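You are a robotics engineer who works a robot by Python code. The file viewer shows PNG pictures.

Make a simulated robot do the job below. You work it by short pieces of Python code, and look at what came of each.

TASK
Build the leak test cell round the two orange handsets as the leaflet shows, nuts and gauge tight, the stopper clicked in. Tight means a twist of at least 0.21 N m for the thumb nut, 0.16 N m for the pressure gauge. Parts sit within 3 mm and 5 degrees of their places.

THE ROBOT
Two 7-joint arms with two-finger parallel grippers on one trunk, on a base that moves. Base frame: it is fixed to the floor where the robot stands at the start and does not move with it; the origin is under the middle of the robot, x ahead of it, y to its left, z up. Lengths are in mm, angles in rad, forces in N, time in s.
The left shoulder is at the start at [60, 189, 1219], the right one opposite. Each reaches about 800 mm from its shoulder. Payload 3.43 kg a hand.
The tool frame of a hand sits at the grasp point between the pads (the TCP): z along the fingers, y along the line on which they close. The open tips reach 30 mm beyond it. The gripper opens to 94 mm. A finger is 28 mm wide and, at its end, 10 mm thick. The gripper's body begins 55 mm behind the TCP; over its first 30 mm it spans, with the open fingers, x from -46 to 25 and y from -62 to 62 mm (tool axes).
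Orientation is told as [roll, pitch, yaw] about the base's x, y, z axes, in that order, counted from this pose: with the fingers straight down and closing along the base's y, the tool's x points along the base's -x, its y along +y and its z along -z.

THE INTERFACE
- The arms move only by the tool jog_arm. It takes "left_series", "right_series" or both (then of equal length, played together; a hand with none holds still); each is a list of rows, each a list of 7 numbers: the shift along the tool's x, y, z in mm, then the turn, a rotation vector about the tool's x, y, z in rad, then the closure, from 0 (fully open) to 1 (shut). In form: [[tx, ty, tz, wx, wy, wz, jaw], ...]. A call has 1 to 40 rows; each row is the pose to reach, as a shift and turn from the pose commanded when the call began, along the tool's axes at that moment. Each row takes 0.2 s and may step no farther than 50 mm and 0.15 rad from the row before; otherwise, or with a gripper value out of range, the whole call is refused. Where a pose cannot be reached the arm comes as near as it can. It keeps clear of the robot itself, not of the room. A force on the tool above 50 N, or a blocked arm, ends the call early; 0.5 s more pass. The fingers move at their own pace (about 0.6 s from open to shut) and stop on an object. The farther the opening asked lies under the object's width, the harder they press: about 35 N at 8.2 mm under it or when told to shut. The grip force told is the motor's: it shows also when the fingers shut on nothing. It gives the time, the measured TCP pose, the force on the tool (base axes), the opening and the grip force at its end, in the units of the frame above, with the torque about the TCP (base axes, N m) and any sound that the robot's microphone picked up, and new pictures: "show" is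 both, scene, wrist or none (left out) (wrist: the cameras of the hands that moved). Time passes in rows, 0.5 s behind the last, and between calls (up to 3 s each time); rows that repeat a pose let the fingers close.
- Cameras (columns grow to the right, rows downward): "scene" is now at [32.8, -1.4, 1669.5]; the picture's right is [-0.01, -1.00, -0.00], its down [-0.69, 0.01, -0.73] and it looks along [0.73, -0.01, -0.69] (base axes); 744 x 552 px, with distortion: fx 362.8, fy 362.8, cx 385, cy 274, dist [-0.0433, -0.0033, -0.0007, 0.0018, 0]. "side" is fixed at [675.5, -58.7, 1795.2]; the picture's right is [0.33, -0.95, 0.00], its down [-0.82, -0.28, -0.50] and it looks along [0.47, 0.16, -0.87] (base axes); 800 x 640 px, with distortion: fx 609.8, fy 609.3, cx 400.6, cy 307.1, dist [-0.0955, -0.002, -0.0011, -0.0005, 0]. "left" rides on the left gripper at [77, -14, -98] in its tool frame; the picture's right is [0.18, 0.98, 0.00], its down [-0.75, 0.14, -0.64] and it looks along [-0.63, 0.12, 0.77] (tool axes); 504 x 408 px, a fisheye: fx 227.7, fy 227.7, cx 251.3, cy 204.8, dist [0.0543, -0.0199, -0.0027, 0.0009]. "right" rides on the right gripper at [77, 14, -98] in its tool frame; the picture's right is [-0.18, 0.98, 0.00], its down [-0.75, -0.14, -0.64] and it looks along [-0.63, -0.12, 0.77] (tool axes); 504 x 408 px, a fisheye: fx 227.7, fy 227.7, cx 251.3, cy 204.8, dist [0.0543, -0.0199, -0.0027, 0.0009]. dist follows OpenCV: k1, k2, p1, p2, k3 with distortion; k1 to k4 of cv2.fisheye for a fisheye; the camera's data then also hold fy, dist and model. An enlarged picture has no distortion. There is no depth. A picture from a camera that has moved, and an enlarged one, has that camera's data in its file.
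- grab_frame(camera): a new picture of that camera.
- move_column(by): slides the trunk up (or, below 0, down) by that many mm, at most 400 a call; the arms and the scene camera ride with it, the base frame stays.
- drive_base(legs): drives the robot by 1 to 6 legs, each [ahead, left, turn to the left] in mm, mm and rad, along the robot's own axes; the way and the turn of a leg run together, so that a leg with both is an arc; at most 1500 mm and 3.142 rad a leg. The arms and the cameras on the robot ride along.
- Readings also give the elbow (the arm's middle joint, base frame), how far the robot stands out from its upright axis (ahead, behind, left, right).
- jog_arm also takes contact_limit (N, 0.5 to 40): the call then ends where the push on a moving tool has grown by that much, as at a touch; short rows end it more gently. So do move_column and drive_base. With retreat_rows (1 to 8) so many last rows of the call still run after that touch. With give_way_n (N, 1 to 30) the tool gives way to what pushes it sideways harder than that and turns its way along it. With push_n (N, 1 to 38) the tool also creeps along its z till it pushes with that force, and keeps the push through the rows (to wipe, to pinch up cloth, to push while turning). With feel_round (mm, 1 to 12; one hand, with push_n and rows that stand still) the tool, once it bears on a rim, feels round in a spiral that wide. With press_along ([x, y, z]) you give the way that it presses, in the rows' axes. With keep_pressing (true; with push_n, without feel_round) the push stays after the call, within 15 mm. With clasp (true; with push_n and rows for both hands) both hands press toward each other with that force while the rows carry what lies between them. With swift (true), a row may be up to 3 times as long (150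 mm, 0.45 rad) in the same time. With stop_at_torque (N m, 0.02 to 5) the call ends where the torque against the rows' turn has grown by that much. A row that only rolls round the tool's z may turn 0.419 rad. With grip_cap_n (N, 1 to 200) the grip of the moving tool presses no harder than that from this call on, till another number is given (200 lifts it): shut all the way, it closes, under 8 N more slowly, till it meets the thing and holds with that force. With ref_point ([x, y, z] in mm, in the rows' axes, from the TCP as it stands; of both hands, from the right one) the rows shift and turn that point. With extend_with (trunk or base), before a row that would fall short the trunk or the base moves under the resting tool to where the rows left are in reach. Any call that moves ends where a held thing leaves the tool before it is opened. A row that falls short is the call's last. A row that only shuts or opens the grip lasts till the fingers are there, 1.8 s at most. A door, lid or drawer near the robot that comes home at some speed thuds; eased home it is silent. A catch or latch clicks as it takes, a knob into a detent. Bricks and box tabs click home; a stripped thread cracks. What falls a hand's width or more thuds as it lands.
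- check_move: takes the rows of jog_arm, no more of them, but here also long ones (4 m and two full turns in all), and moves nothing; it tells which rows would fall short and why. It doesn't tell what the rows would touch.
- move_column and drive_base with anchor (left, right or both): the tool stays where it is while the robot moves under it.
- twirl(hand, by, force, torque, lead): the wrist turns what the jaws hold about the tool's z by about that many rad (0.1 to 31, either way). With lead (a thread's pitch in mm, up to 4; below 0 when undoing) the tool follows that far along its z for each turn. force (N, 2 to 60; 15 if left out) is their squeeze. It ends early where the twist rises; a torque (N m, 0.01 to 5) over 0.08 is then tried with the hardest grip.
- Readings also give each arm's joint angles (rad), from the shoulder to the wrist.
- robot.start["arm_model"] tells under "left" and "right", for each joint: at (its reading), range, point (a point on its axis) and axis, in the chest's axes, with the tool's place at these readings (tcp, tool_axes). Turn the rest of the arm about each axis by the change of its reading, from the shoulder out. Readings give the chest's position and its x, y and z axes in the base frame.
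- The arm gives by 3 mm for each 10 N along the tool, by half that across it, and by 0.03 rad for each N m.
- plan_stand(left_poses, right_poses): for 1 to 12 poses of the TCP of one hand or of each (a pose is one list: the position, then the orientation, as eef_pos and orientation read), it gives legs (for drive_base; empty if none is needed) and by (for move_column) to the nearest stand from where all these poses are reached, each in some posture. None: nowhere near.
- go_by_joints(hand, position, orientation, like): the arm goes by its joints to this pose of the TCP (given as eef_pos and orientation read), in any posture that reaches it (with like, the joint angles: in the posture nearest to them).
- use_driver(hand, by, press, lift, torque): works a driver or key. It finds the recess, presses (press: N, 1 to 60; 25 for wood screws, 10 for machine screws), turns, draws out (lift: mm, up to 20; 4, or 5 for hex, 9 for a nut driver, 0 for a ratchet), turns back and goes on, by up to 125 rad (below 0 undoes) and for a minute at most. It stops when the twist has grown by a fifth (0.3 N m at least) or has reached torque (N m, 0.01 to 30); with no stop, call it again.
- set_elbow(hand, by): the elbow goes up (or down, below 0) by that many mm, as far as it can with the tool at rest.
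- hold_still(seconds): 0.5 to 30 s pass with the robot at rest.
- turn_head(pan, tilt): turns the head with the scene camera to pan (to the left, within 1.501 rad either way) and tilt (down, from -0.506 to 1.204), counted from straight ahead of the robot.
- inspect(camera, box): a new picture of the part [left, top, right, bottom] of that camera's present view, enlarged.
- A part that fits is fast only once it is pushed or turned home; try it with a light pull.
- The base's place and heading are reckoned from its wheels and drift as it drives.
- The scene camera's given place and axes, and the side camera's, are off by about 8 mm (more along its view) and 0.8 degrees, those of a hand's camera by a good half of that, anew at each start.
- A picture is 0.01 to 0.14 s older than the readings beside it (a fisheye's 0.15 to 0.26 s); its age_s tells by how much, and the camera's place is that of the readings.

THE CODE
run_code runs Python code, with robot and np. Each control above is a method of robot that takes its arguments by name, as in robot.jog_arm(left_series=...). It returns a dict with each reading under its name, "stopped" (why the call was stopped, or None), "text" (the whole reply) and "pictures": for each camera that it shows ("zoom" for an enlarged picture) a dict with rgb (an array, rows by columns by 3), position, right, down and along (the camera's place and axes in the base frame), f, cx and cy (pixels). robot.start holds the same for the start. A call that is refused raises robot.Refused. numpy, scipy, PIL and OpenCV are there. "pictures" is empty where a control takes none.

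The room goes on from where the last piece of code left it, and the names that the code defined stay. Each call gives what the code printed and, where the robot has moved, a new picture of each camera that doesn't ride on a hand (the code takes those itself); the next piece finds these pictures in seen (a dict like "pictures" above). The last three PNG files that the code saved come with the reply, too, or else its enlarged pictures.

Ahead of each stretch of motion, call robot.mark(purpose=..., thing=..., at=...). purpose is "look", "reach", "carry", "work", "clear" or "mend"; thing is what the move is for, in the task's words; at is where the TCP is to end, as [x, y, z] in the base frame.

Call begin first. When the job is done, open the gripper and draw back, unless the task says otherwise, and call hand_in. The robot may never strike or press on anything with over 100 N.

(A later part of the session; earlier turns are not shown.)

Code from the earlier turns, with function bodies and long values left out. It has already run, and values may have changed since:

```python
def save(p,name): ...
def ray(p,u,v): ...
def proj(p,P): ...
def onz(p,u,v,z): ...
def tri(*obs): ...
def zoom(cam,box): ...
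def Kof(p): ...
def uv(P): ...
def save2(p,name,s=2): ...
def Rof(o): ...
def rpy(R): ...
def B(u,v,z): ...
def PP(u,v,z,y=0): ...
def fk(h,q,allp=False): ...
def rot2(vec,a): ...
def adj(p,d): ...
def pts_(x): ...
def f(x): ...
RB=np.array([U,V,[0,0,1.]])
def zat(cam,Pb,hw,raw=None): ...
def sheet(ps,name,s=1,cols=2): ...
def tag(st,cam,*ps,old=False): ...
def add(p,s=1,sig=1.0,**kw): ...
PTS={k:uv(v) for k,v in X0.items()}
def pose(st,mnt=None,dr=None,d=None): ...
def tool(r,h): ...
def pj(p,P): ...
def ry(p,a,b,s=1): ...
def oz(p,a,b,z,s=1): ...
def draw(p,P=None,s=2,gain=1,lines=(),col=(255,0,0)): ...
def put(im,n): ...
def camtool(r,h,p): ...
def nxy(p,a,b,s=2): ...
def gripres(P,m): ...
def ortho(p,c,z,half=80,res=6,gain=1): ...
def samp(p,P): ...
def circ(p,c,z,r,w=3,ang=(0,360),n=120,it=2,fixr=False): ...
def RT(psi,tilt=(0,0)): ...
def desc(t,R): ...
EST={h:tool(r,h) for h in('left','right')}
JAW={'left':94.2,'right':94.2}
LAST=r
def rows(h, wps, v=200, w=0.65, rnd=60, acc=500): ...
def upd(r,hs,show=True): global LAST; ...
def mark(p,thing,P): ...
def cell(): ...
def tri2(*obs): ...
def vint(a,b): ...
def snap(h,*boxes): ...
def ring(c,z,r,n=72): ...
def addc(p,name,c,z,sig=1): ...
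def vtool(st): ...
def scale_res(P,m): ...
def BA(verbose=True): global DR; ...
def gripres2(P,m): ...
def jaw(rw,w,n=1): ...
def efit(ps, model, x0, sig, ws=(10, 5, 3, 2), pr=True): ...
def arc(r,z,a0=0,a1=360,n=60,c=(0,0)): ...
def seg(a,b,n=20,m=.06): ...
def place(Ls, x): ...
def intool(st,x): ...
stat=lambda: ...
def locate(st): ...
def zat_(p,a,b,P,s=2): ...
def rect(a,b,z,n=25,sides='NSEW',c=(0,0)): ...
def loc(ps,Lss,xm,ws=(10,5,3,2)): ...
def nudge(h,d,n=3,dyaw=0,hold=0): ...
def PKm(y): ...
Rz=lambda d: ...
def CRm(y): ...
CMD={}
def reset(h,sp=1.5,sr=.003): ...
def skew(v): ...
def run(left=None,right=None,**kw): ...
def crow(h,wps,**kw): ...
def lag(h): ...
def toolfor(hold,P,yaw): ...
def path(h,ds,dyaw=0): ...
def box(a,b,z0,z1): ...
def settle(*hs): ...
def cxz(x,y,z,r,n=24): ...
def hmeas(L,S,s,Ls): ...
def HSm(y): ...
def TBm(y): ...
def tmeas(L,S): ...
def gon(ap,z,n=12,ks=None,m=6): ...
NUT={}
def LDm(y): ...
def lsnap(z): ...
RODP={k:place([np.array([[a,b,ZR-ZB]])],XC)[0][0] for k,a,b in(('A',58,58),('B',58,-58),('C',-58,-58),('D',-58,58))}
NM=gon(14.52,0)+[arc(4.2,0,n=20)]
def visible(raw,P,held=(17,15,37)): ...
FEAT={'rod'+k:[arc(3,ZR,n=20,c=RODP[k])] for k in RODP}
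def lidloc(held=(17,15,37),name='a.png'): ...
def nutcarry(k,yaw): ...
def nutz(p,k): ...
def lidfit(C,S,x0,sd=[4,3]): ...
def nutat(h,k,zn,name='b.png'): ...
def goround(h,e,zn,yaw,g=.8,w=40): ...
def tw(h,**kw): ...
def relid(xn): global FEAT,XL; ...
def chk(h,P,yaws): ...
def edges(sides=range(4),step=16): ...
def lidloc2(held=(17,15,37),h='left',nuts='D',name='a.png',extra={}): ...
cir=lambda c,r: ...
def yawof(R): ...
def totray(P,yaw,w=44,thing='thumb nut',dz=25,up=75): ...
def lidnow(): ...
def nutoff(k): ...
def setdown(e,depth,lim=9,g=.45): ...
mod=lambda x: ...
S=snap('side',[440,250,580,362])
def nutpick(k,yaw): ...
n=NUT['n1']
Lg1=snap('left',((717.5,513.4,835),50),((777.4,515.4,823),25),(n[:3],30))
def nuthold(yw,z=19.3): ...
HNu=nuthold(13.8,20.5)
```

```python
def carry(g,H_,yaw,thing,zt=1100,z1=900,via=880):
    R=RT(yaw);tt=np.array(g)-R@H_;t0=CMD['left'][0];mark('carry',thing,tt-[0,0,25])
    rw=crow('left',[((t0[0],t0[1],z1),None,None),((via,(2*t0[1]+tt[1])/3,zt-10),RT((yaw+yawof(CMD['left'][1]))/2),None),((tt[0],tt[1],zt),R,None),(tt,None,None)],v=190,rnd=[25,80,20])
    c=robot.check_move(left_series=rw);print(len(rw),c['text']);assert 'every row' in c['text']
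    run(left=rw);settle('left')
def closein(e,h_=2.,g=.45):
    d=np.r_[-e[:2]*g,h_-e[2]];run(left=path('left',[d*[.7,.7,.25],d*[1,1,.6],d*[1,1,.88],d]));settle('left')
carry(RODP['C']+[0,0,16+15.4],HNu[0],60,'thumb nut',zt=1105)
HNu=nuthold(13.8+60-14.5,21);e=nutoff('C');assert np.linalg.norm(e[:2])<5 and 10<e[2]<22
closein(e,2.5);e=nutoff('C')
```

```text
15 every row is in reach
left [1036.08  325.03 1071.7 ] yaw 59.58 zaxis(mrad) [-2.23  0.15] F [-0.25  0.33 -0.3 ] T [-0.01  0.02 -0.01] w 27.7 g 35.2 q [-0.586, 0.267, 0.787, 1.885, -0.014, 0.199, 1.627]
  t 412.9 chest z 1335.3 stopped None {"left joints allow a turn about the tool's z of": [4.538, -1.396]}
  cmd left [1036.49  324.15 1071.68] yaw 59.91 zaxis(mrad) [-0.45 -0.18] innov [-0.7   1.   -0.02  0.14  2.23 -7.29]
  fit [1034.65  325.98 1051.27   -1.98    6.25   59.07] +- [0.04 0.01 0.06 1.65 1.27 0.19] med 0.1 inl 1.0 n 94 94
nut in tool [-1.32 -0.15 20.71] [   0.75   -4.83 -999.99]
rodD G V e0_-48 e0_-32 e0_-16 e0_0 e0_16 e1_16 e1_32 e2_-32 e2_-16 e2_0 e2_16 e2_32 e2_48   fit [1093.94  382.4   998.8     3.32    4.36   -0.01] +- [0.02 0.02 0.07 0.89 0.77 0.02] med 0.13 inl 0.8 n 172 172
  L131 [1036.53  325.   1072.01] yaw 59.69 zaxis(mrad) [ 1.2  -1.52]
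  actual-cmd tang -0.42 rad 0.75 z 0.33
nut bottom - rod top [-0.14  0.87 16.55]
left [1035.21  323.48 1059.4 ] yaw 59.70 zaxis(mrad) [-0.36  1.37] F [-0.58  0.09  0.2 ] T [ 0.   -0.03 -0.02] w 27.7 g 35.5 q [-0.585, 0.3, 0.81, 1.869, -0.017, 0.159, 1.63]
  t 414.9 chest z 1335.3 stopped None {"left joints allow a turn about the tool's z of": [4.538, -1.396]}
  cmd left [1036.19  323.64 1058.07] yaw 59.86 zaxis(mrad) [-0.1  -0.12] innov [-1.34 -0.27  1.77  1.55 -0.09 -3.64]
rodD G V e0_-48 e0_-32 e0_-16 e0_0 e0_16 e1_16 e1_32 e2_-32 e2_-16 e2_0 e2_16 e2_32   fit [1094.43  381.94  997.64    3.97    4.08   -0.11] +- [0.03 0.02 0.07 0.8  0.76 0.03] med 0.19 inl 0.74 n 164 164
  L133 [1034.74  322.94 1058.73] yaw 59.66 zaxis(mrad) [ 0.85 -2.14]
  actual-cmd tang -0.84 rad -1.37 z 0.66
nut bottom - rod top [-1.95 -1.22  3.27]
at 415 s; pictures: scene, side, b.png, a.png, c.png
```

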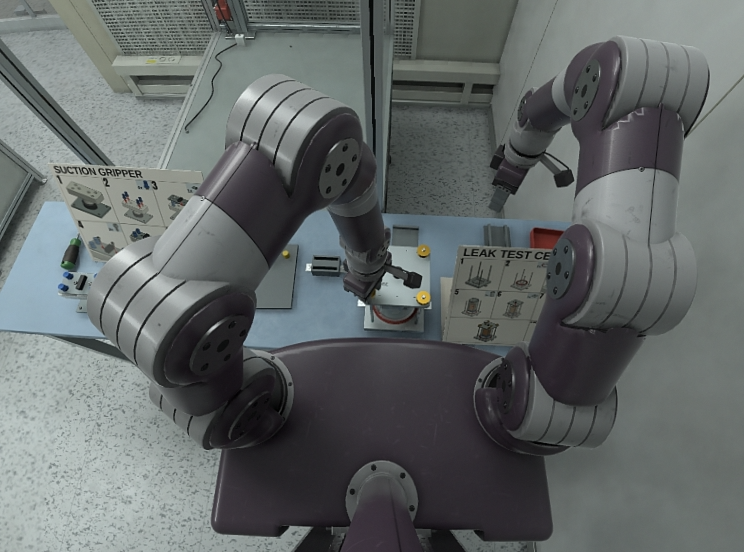

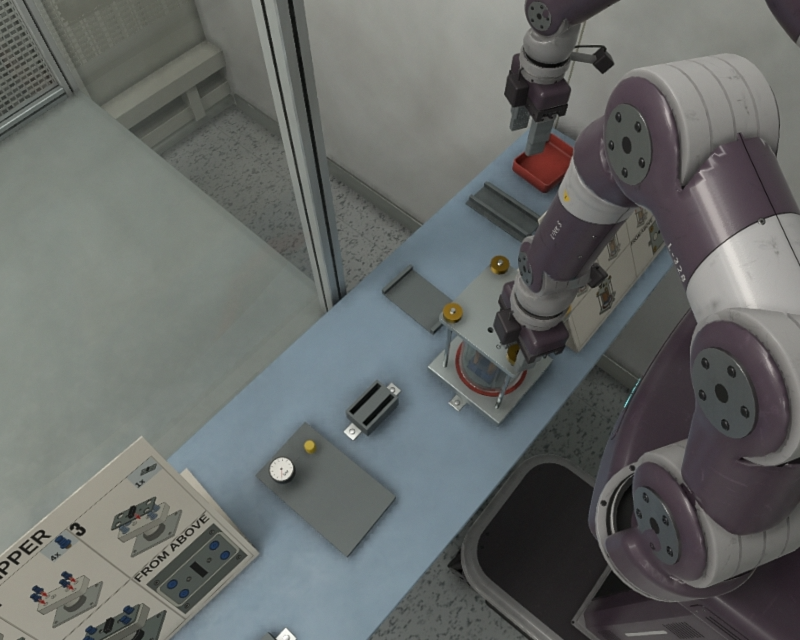

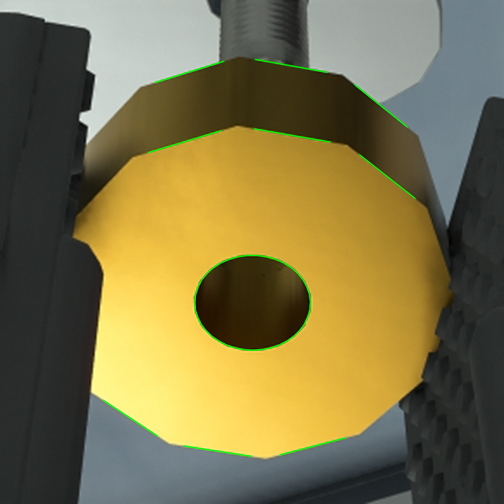

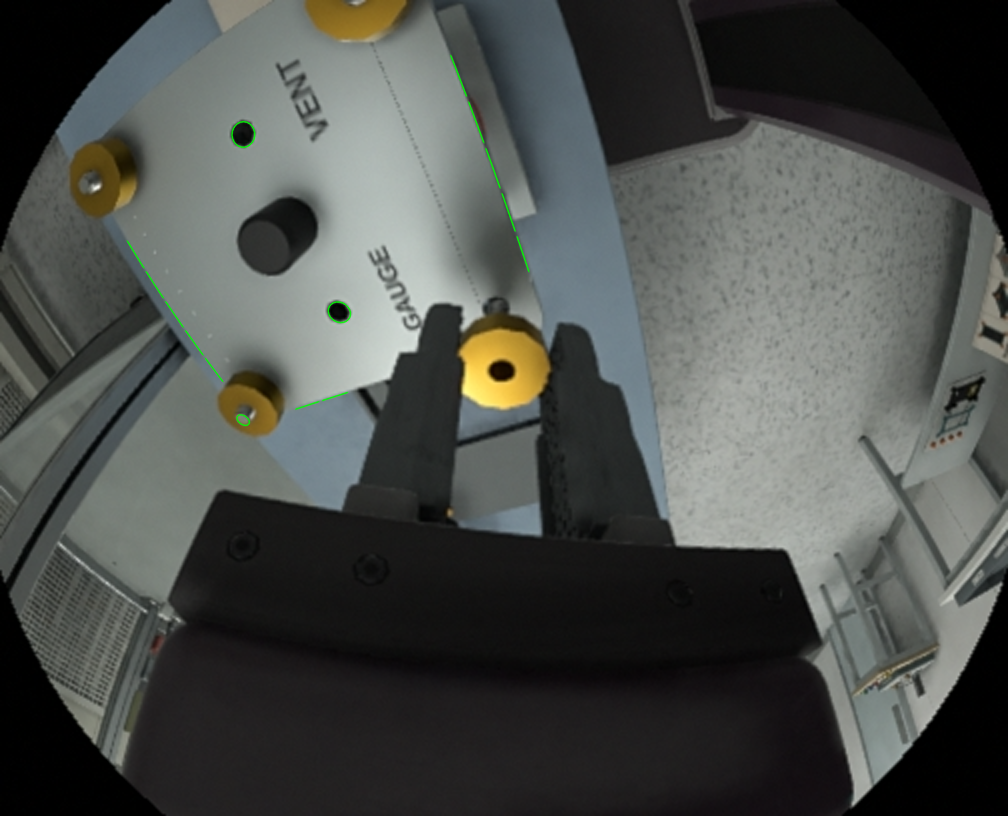

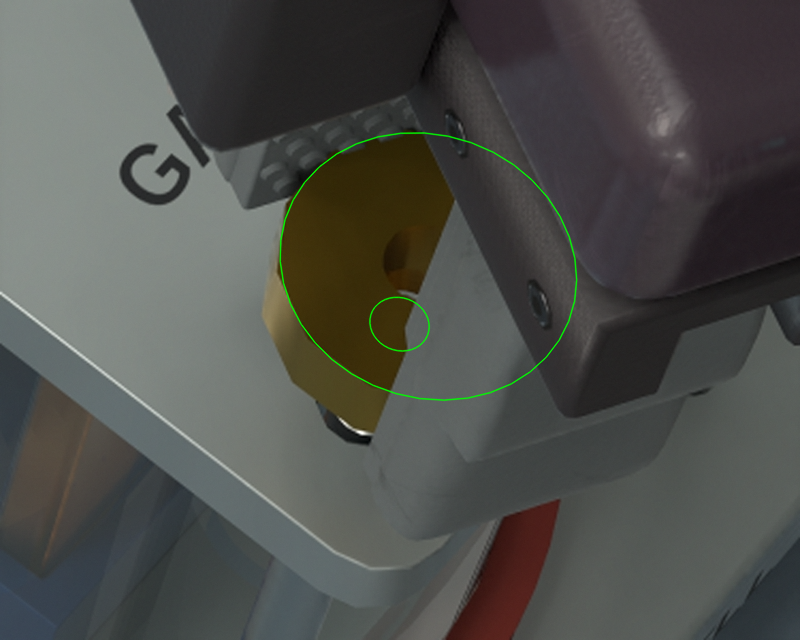

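```python
d=-e[:2]*.85;zs=[.8,1.6,2.4,3.2,4,4.8,5.8,7.2,9,11,13,15,17,18.6,19.8,20.7]
r=run(left=path('left',[(*(d*.6),-.2)]+[(*d,-z) for z in zs]),contact_limit=12);settle('left');print(RB@LAST['left_mean force'])
e,zn,fy=nutat('left','C',max(1017.8,CMD['left'][0][2]-HNu[0][2]))
```

```text
left [1036.37  324.07 1038.6 ] yaw 59.58 zaxis(mrad) [-3.45  2.03] F [-2.49 -1.03  8.1 ] T [-0.06  0.01  0.  ] w 26.6 g 34.5 q [-0.588, 0.368, 0.829, 1.819, -0.023, 0.126, 1.637]
  t 419.3 chest z 1334.8 stopped None {"left joints allow a turn about the tool's z of": [6.283, -1.396]}
  cmd left [1037.55  324.51 1037.58] yaw 59.81 zaxis(mrad) [-0.44  0.09] innov [-1.47 -0.6   1.23  2.13  3.35 -4.88]
[-2.07 -3.42  8.88]
  fit [1036.87  323.53 1019.11    1.63   -7.81] +- [0.04 0.02 0.06 0.02 0.23] med 0.19 inl 0.87 n 106 112
tcp - rod top [ 1.1  -0.8  19.21] nut top 1017.7168965238684 flat yaw -7.805708853826641 [1037.98  322.73 1038.32] yaw 59.62 zaxis(mrad) [-1.81 -0.18]
at 420 s; pictures: scene, side, b.png
```

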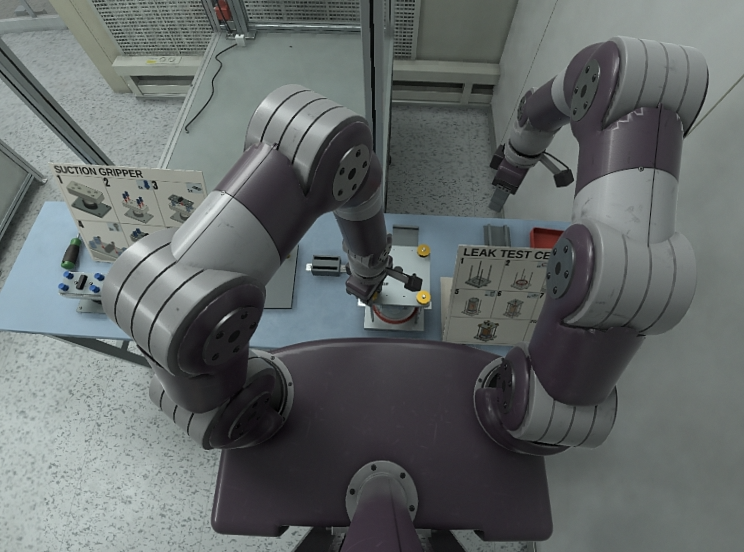

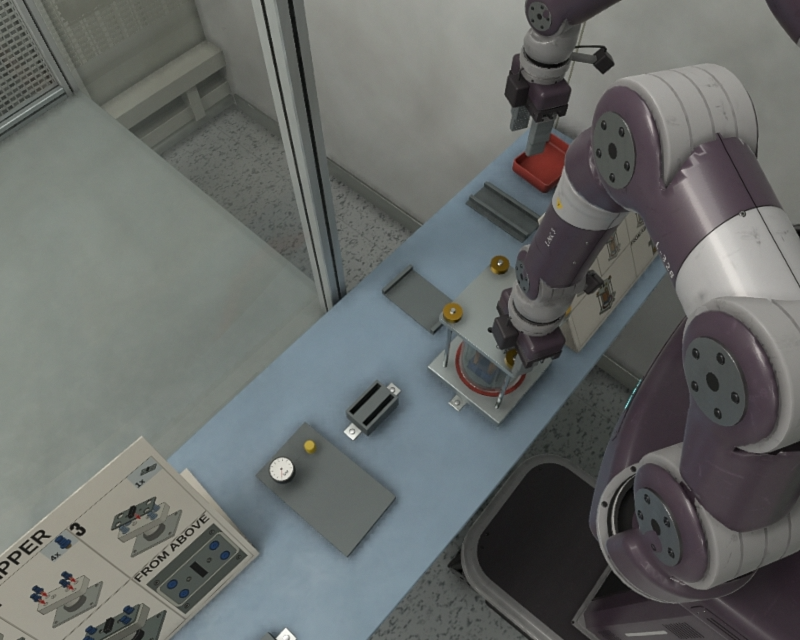

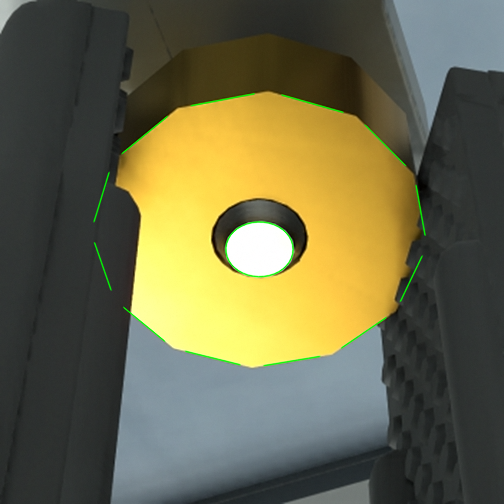

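```python
mark('work','thumb nut',np.r_[RODP['C'][:2],1033])
r=tw('left',by=26,force=15,torque=0.3,lead=1.1);NUTS='ABCD'
e,zn,fy=nutat('left','C',1014)
S=snap('side',[440,250,580,362]);put(draw(S[1],s=1,lines=[L_ for v in FEAT.values() for L_ in v]),'c.png')
```

```text
left [1035.82  326.44 1034.4 ] yaw -46.99 zaxis(mrad) [ 3.21 -9.31] F [-0.18 -0.53 -0.26] T [-0.01 -0.   -0.02] w 42.7 g 0.1 q [-0.574, 0.75, 0.223, 2.197, -0.307, -0.024, 0.047]
  t 470.6 chest z 1334.0 stopped the twist at the wrist rose to the torque asked for {'fingers rolled': 18.57, 'strokes': 9}
  fit [1035.89  324.69 1019.56    5.39  -10.41] +- [0.02 0.03 0.05 0.02 0.18] med 0.1 inl 0.97 n 112 112
tcp - rod top [ 0.09  0.09 14.05] nut top 1013.9573326662633 flat yaw -10.410019194833787 [1035.98  324.77 1033.61] yaw -47.00 zaxis(mrad) [  3.51 -10.27]
at 471 s; pictures: scene, side, b.png, c.png
```

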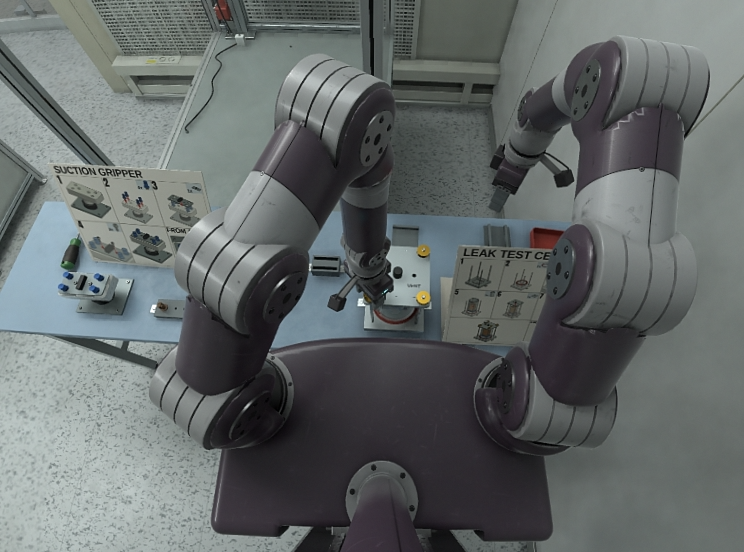

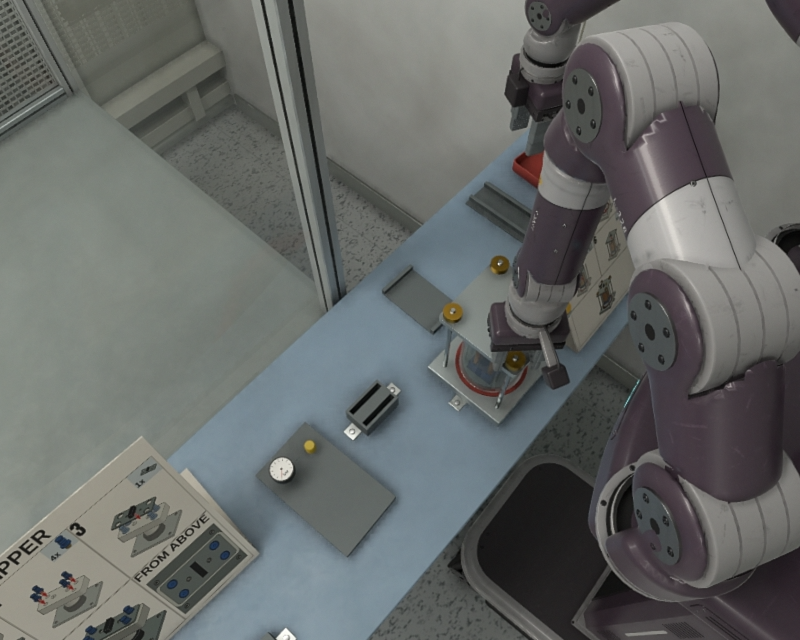

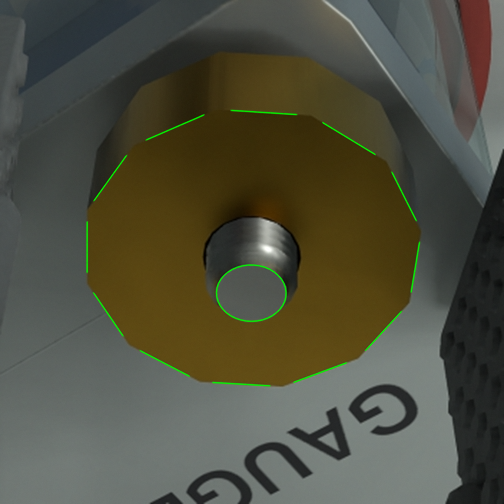

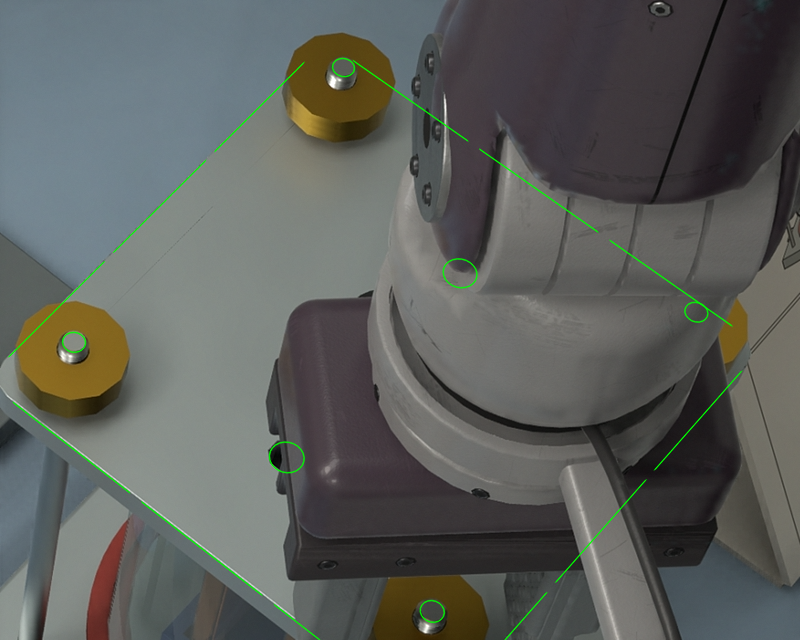

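```python
def stepto(h,k,yaw,zn,up=42):
    t0,R0_=CMD[h];g=np.r_[RODP[k][:2],zn+19.5];y0=yawof(R0_);mark('reach','thumb nut',g)
    rw=crow(h,[(t0+[0,0,up],RT(y0+(yaw-y0)*.15),46),(g+[0,0,up],RT(y0+(yaw-y0)*.85),46),(g,RT(yaw),42)],v=110,w=.72,rnd=15)
    c=robot.check_move(**{h+'_series':rw});print(len(rw),c['text']);assert 'every row' in c['text']
    run(**{h:rw})
stepto('left','D',19.94,1014.5)
e,zn,fy=nutat('left','D',1014.5);assert np.linalg.norm(e[:2])<2.5
mark('work','thumb nut',np.r_[RODP['D'][:2],1033])
r=tw('left',by=8,force=15,torque=0.3,lead=1.1)
e,zn,fy=nutat('left','D',1014)
```

```text
11 every row is in reach
left [1035.15  440.68 1033.5 ] yaw 20.22 zaxis(mrad) [-2.07  5.63] F [0.29 0.88 0.  ] T [ 0.01 -0.01 -0.01] w 42.7 g 0.0 q [-0.422, 0.935, 0.028, 1.902, -0.01, 0.271, 0.771]
  t 473.3 chest z 1334.2 stopped None {"left joints allow a turn about the tool's z of": [3.665, -2.269]}
  cmd left [1036.23  440.78 1033.75] yaw 20.09 zaxis(mrad) [-1.04  2.7 ] innov [-2.47 -0.18 -0.5   5.64  2.06  4.88]
  fit [1037.03  441.16 1017.52    4.82   -9.12] +- [0.02 0.03 0.05 0.02 0.21] med 0.21 inl 0.99 n 112 112
tcp - rod top [-1.97 -0.25 15.76] nut top 1014.5292023671068 flat yaw -9.120103325579107 [1035.06  440.91 1033.29] yaw 20.33 zaxis(mrad) [-1.43  3.52]
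left [1036.55  442.02 1034.  ] yaw -107.21 zaxis(mrad) [-4.71 -1.68] F [ 0.21 -0.17 -0.55] T [ 0.01  0.02 -0.01] w 45.9 g 0.2 q [-0.424, 0.874, 0.154, 1.813, -0.014, 0.302, -1.449]
  t 489.2 chest z 1334.2 stopped the twist at the wrist rose to the torque asked for {'fingers rolled': 2.67, 'strokes': 4}
  fit [1038.16  441.35 1018.17    5.4   -10.25] +- [0.03 0.01 0.05 0.02 0.18] med 0.1 inl 1.0 n 112 112
tcp - rod top [-0.08  0.26 14.56] nut top 1013.9534345477971 flat yaw -10.252318960082846 [1038.08  441.61 1032.73] yaw -107.23 zaxis(mrad) [-6.09 -1.88]
at 489 s; pictures: scene, side, b.png
```

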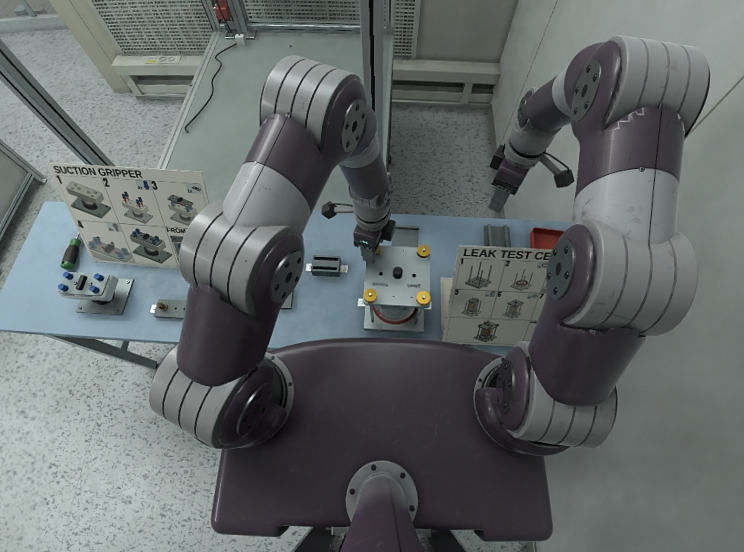

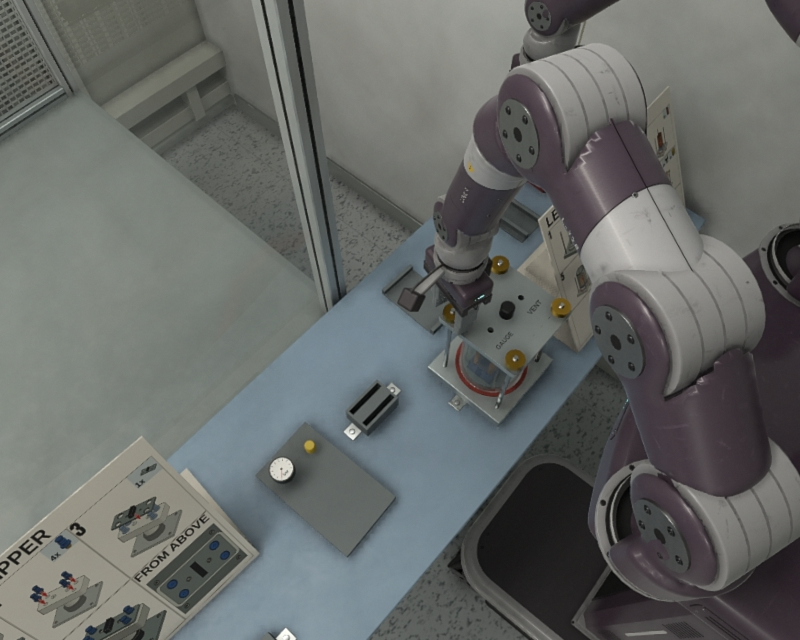

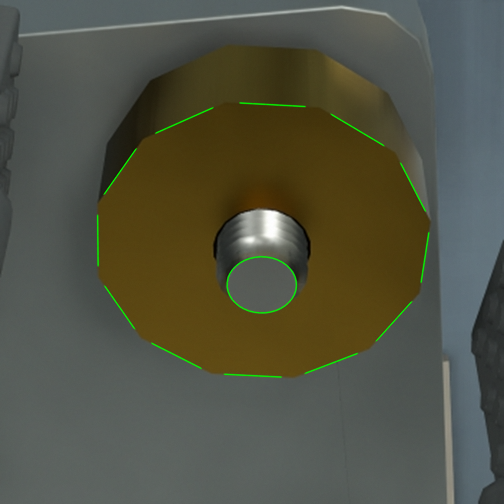

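```python
def nutyaw(cam,k):
    p=snap(cam,((*RODP[k][:2],1014),30))[1];best=[]
    for y0 in(-10,0,10):
        x=efit([p],lambda x:[place(gon(14.52,0),[*x[:3],0,0,x[3]])],[*RODP[k][:2],1014,y0],[2,2,1,8],ws=(14,8,4,2),pr=False);best.append(round((x[3]+15)%30-15,1))
    print(cam,k,best);return draw(p,s=.5,lines=place(gon(14.52,0),[*x[:3],0,0,x[3]]))
put(np.hstack([nutyaw('side',k) for k in 'ABC']),'a.png')
Sg_=snap('side',((747,514,830),40));put(draw(Sg_[1],s=1,P=np.array([PTS['gauge'],PTS['stop']])),'b.png')
Lg=snap('left');put(draw(Lg[0],P=np.array([PTS['gauge'],PTS['stop']])),'c.png')
```

```text
side A [np.float64(-10.3), np.float64(-10.2), np.float64(-10.2)]
side B [np.float64(-1.8), np.float64(3.3), np.float64(3.2)]
side C [np.float64(-10.3), np.float64(-10.3), np.float64(-10.3)]
at 489 s; pictures: a.png, b.png, c.png
```

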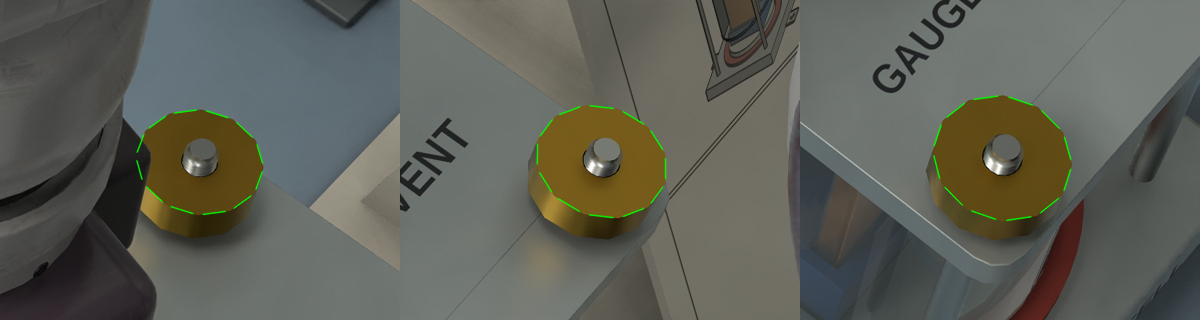

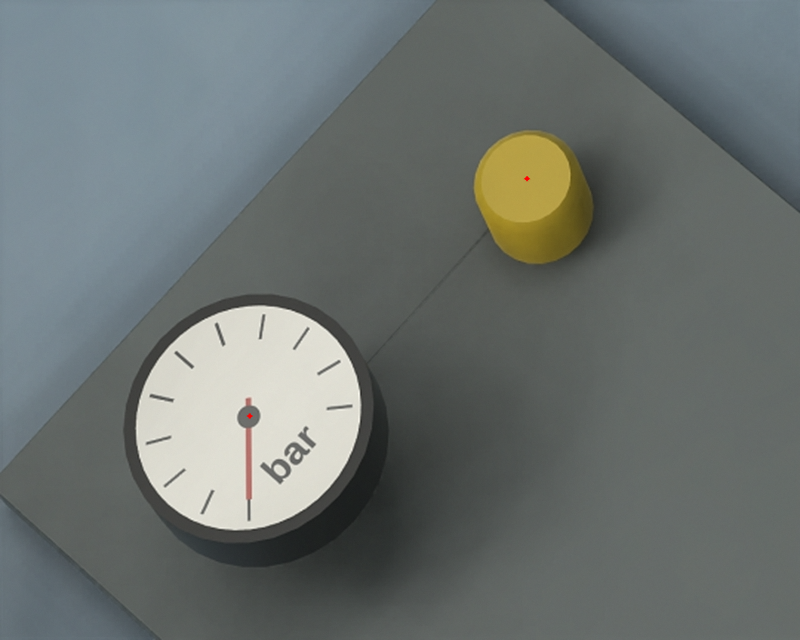

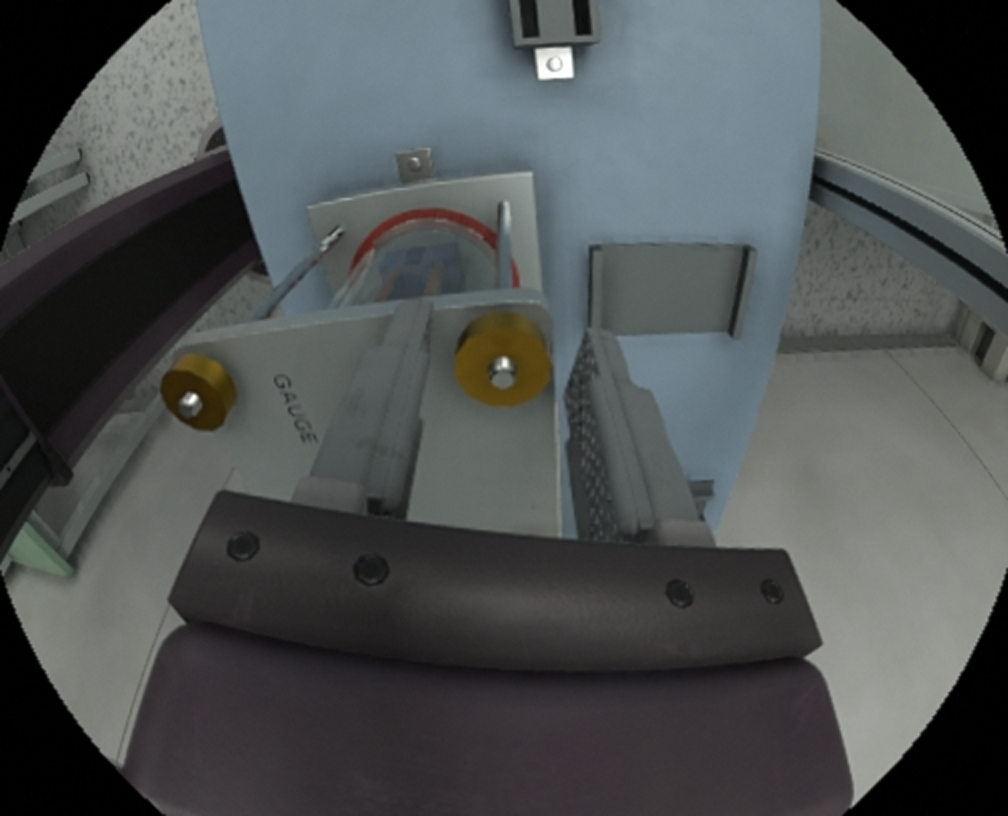

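```python
print([k for k in robot.start if 'left' not in k and 'right' not in k])
G0=np.array(PTS['gauge']);P=G0+[0,0,41];t0,R0_=CMD['left'];y0=yawof(R0_)
rl_=crow('left',[(t0+[0,0,60],None,None),((850,480,1080),RT(y0*.4),56),(P+[0,0,50],RT(0),None),(P,None,None)],v=200,w=.72,rnd=[30,80,30])
gB=np.r_[RODP['B'][:2],1013.85+19.5];t1=CMD['right'][0]
rr_=crow('right',[((gB[0]+5,gB[1]+10,1130),RT(63.2),46),(gB+[0,0,40],None,None),(gB,None,42)],v=130,rnd=[30,10])
rr_=[[0,0,0,0,0,0,rr_[0][6]]]*2+rr_
m_=max(len(rr_),len(rl_))
c=robot.check_move(left_series=rl_+[rl_[-1]]*(m_-len(rl_)),right_series=rr_+[rr_[-1]]*(m_-len(rr_)));print(len(rr_),len(rl_),c['text']);assert 'every row' in c['text']
print(np.array([t1+CMD['right'][1]@x[:3] for x in rr_]).round(0))
mark('reach','pressure gauge',G0+[0,0,16])
run(left=rl_,right=rr_)
e,zn,fy=nutat('right','B',1013.9)
```

```text
['stopped', 'text', 'clock', 'robot x, y, heading', 'stands out', 'chest position', 'chest axes', 'head pan, tilt', 'pictures', 'arm_model']
17 18 every row is in reach
[[1310.  519. 1140.]
 [1310.  519. 1140.]
 [1304.  512. 1140.]
 [1290.  495. 1139.]
 [1274.  476. 1138.]
 [1259.  457. 1137.]
 [1243.  438. 1136.]
 [1228.  420. 1135.]
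 [1213.  401. 1134.]
 [1197.  382. 1133.]
 [1182.  363. 1132.]
 [1167.  345. 1129.]
 [1156.  331. 1113.]
 [1153.  326. 1089.]
 [1152.  323. 1065.]
 [1152.  323. 1042.]
 [1152.  323. 1033.]]
left [717.71 513.55 897.4 ] yaw 0.22 zaxis(mrad) [-1.01  3.  ] F [-0.18 -0.08  0.4 ] T [-0.01  0.01  0.02] w 55.0 g 0.0 q [0.351, 1.457, -0.054, 1.34, -0.002, 0.393, -0.36]
right [1149.87  323.13 1031.2 ] yaw 63.08 zaxis(mrad) [ 0.89 -0.45] F [ 0.77 -0.55  0.8 ] T [ 0.06  0.02 -0.02] w 41.0 g 0.1 q [-0.421, 0.314, 0.892, 1.892, -0.023, 0.044, -0.646]
  t 493.9 chest z 1330.6 stopped None {"left joints allow a turn about the tool's z of": [2.618, -3.316], "right joints allow a turn about the tool's z of": [6.283, -5.061]}
  cmd left [717.53 513.29 897.61] yaw 0.10 zaxis(mrad) [-0.15  1.5 ] innov [ 0.2   0.16 -0.54  3.    1.01  3.9 ]
  cmd right [1150.97  323.02 1032.4 ] yaw 63.15 zaxis(mrad) [0.45 0.44] innov [-1.77  0.22 -2.15 -0.45 -0.89 -2.15]
  fit [1151.06  323.62 1017.96    5.44    3.18] +- [0.02 0.02 0.05 0.02 0.19] med 0.15 inl 0.99 n 112 112
tcp - rod top [-1.23 -0.79 12.45] nut top 1013.9127424597984 flat yaw 3.1761719680480724 [1149.83  322.83 1030.4 ] yaw 63.17 zaxis(mrad) [ 1.71 -1.71]
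at 494 s; pictures: scene, side, b.png
```

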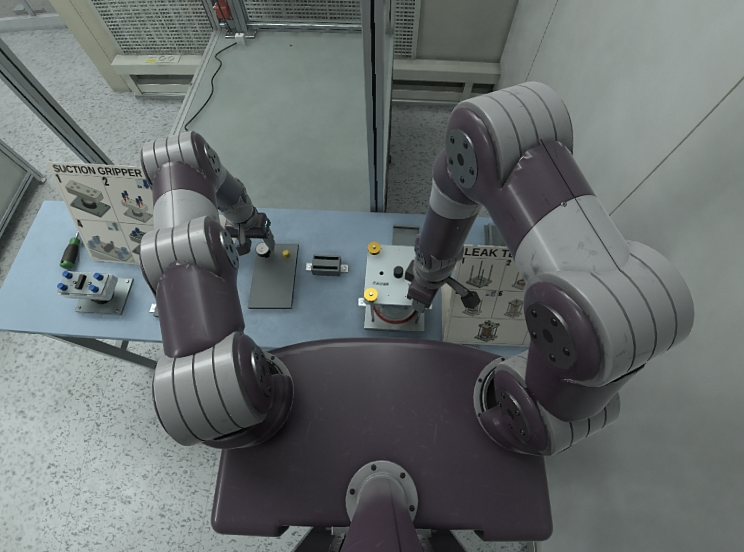

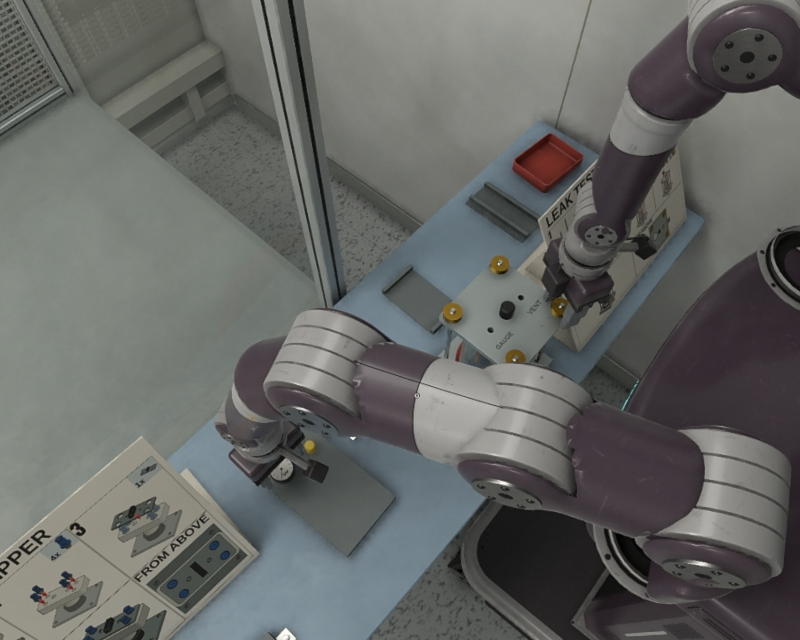

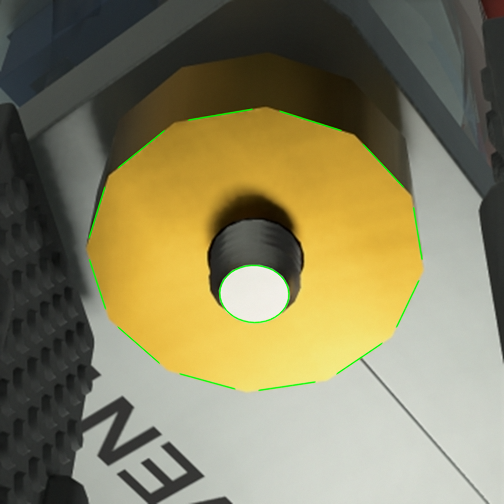

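```python
mark('work','thumb nut',gB)
r=tw('right',by=3,force=15,torque=0.3,lead=1.0);print(r['text'][-500:])
e,zn,fy=nutat('right','B',1013.9)
Lg=snap('left',(G0+[0,0,-15],50));put(draw(Lg[1],P=np.array([G0,[*G0[:2],812]])),'a.png')
Cg_=snap('scene',(G0+[0,0,-20],22));put(draw(Cg_[1],s=1,P=np.array([G0,[*G0[:2],812]])),'c.png')
```

```text
right [1153.12  323.4  1032.2 ] yaw -107.84 zaxis(mrad) [-1.87 -2.55] F [ 0.48 -0.46 -0.41] T [-0.03 -0.01 -0.05] w 44.2 g 0.0 q [-0.408, 0.393, 0.771, 1.976, 1.4, 0.003, 0.902]
  t 506.9 chest z 1330.6 stopped None {'fingers rolled': 3.002, 'strokes': 3}
que: [-0.03, 0.0, -0.05]
right_grip_width: 44.2
right_grasp_force: 0.0
right_joint angles: [-0.408, 0.393, 0.771, 1.976, 1.4, 0.003, 0.902]
right_elbow: [1190.5, -176.4, 1508.8]
trunk travel left (down, up): [-903.0, 87.0]
robot x, y, heading: [1000.6, -383.6, 1.198]
stands out: [542.0, 260.0, 395.0, 274.0]
chest position: [999.4, -382.7, 1330.6]
chest axes: [[0.3705, 0.9288, -0.002], [-0.9288, 0.3705, -0.001], [-0.0002, 0.0022, 1.0]]
head pan, tilt: [0.0, 1.148]
fingers rolled: 3.002
strokes: 3
  fit [1151.16  322.71 1019.61    5.45    3.26] +- [0.03 0.02 0.05 0.02 0.19] med 0.18 inl 0.99 n 112 112
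tcp - rod top [ 1.76  0.13 13.71] nut top 1013.8961705053583 flat yaw 3.2577261216294 [1152.92  322.84 1033.32] yaw -107.78 zaxis(mrad) [-3.54 -2.04]
at 507 s; pictures: scene, side, b.png, a.png, c.png
```

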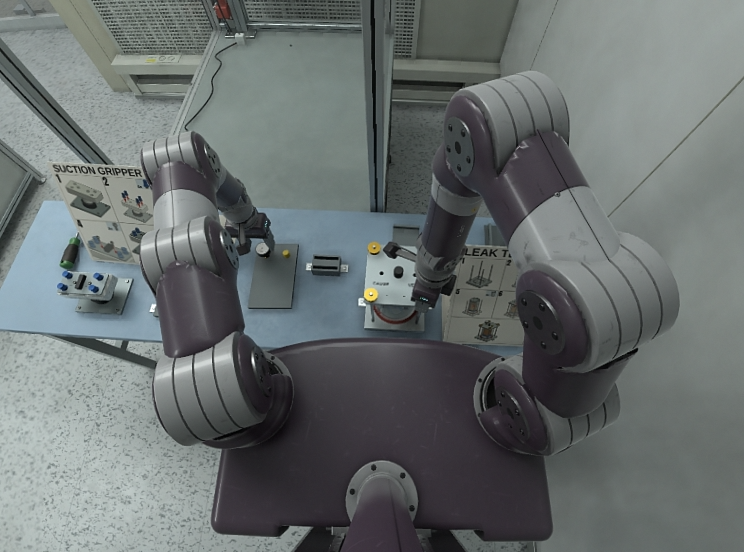

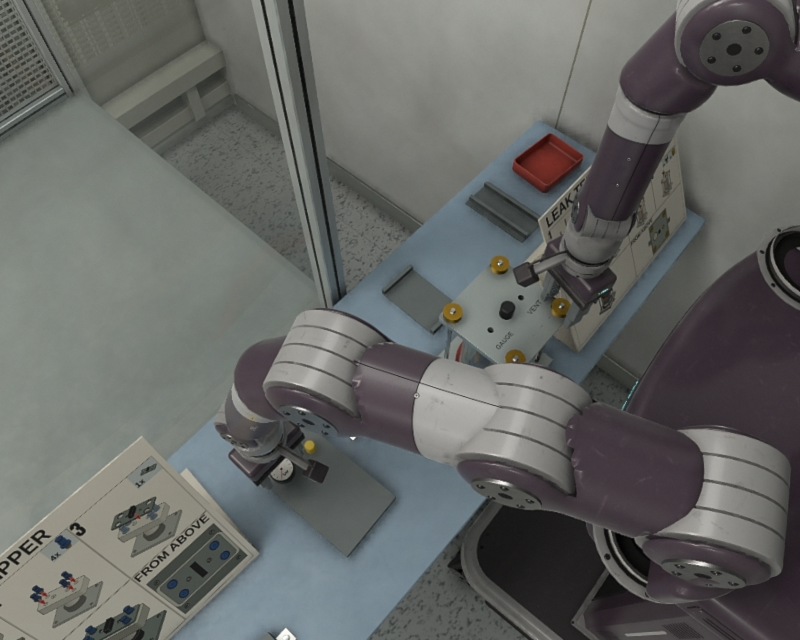

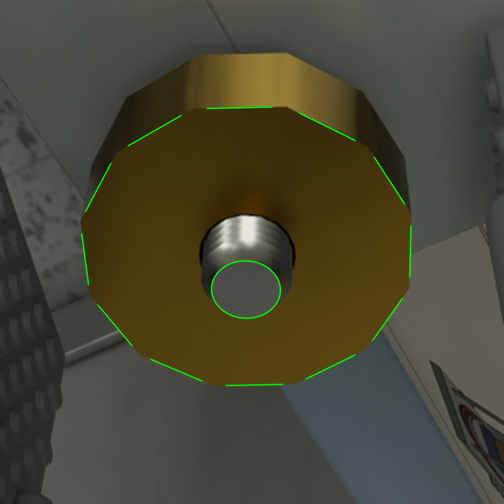

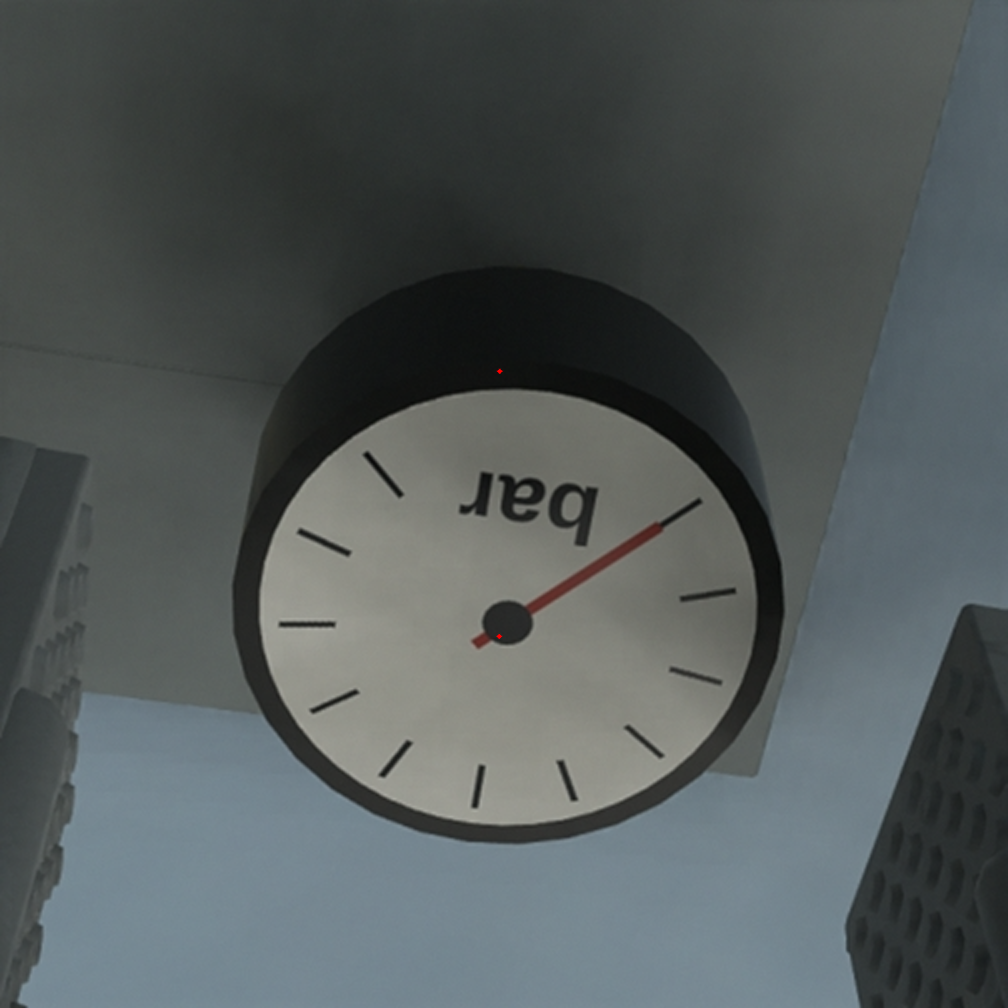

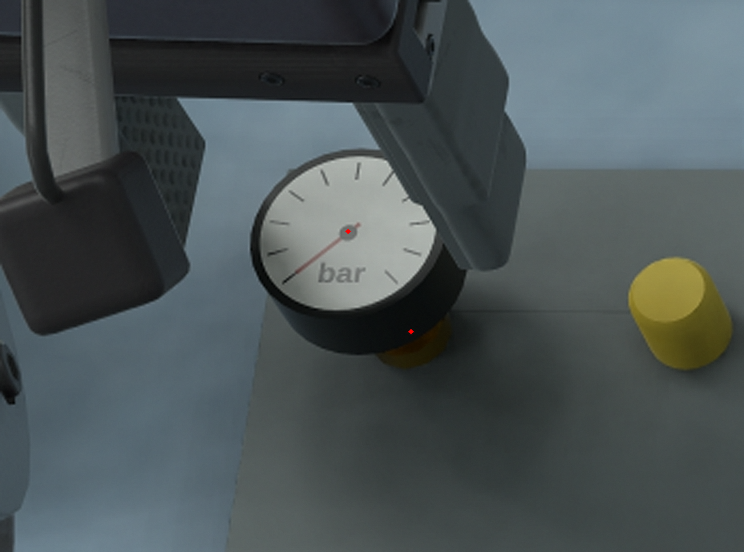

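```python
j0=1-JAW['right']/94.2;a0=np.radians(8.9)
rw=[[-.7,0,0,0,0,a0*.5,1-38/94.2],[-1.2,0,0,0,0,a0,1-33/94.2],[-1.2,0,0,0,0,a0,1]]+[[-1.2,0,0,0,0,a0+a,1] for a in(.02,.04,.06,.08,.10)]
r=run(right=rw,grip_cap_n=15,stop_at_torque=0.28)
e,zn,fy=nutat('right','B',1013.9)
```

```text
right [1153.68  321.25 1032.1 ] yaw -122.45 zaxis(mrad) [-0.08  3.6 ] F [-0.92 -2.22  2.1 ] T [-0.17  0.04 -0.06] w 27.6 g 12.8 q [-0.41, 0.377, 0.794, 1.967, 1.527, -0.002, 1.033]
  t 509.5 chest z 1330.5 stopped None {"right joints allow a turn about the tool's z of": [3.316, -6.283]}
  cmd right [1153.97  322.14 1032.13] yaw -122.46 zaxis(mrad) [-0.97  0.53] innov [-0.58 -1.78 -0.1   6.15 -1.79  0.33]
  fit [1153.62  322.78 1019.25    5.46    3.28] +- [0.02 0.03 0.06 0.02 0.22] med 0.14 inl 0.88 n 104 112
tcp - rod top [ 2.58 -1.78 13.08] nut top 1013.8929813740247 flat yaw 3.282842824260907 [1156.2   321.   1032.33] yaw -122.31 zaxis(mrad) [1.77 3.02]
at 510 s; pictures: scene, side, b.png
```

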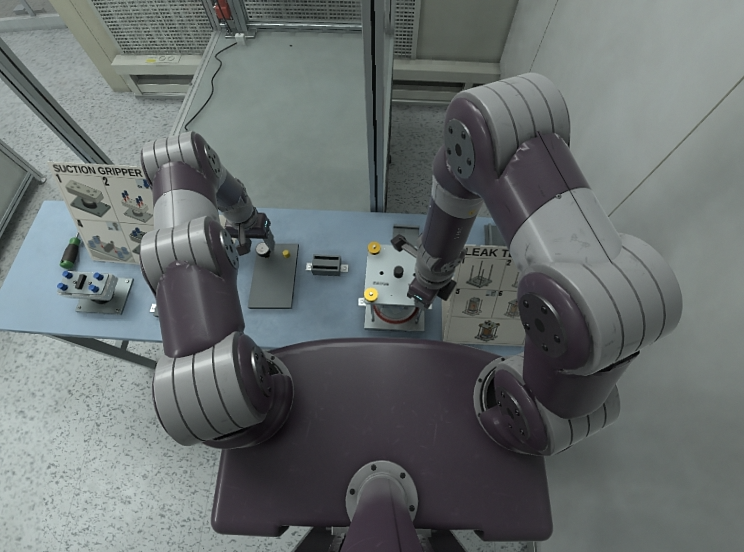

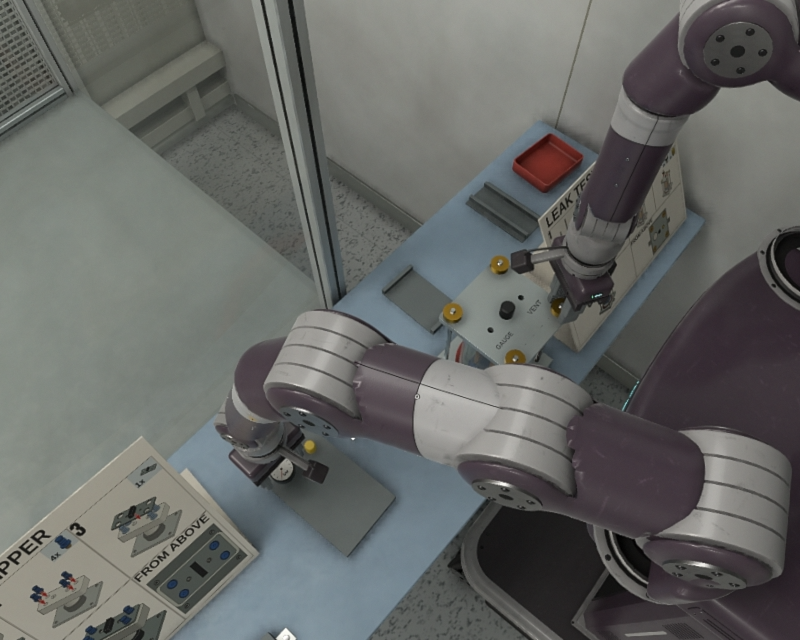

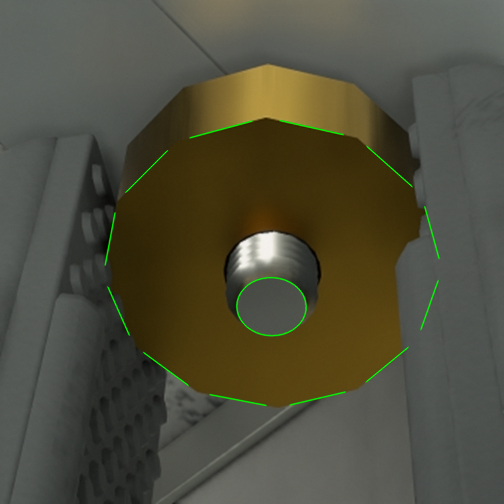

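```python
rw=[[0,0,0,0,0,0,1]]+[[0,0,0,0,0,a,1] for a in np.arange(.04,.41,.04)]
r=run(right=rw,grip_cap_n=200,stop_at_torque=0.28)
e,zn,fy=nutat('right','B',1013.9)
```

```text
right [1153.68  321.25 1032.  ] yaw -124.11 zaxis(mrad) [-1.68 -2.48] F [-0.99 -0.74  0.9 ] T [ 0.24 -0.14 -0.29] w 27.2 g 33.2 q [-0.407, 0.386, 0.782, 1.974, 1.539, 0.003, 1.047]
  t 510.6 chest z 1330.5 stopped stopped in row 4 (right hand): the torque grew by the amount asked; the commanded pose is now the measured one {"right joints allow a turn about the tool's z of": [3.142, -6.283], 'stopped in row 4 (right hand)': 'the torque grew by the amount asked; the commanded pose is now the measured one'}
  fit [1151.28  323.13 1018.75    5.46    3.4 ] +- [0.02 0.03 0.06 0.02 0.23] med 0.19 inl 0.88 n 100 112
tcp - rod top [ 2.62 -1.81 12.94] nut top 1013.8908292433425 flat yaw 3.3972544370983635 [1153.89  321.32 1031.7 ] yaw -124.17 zaxis(mrad) [-1.41 -1.51]
at 511 s; pictures: scene, side, b.png
```

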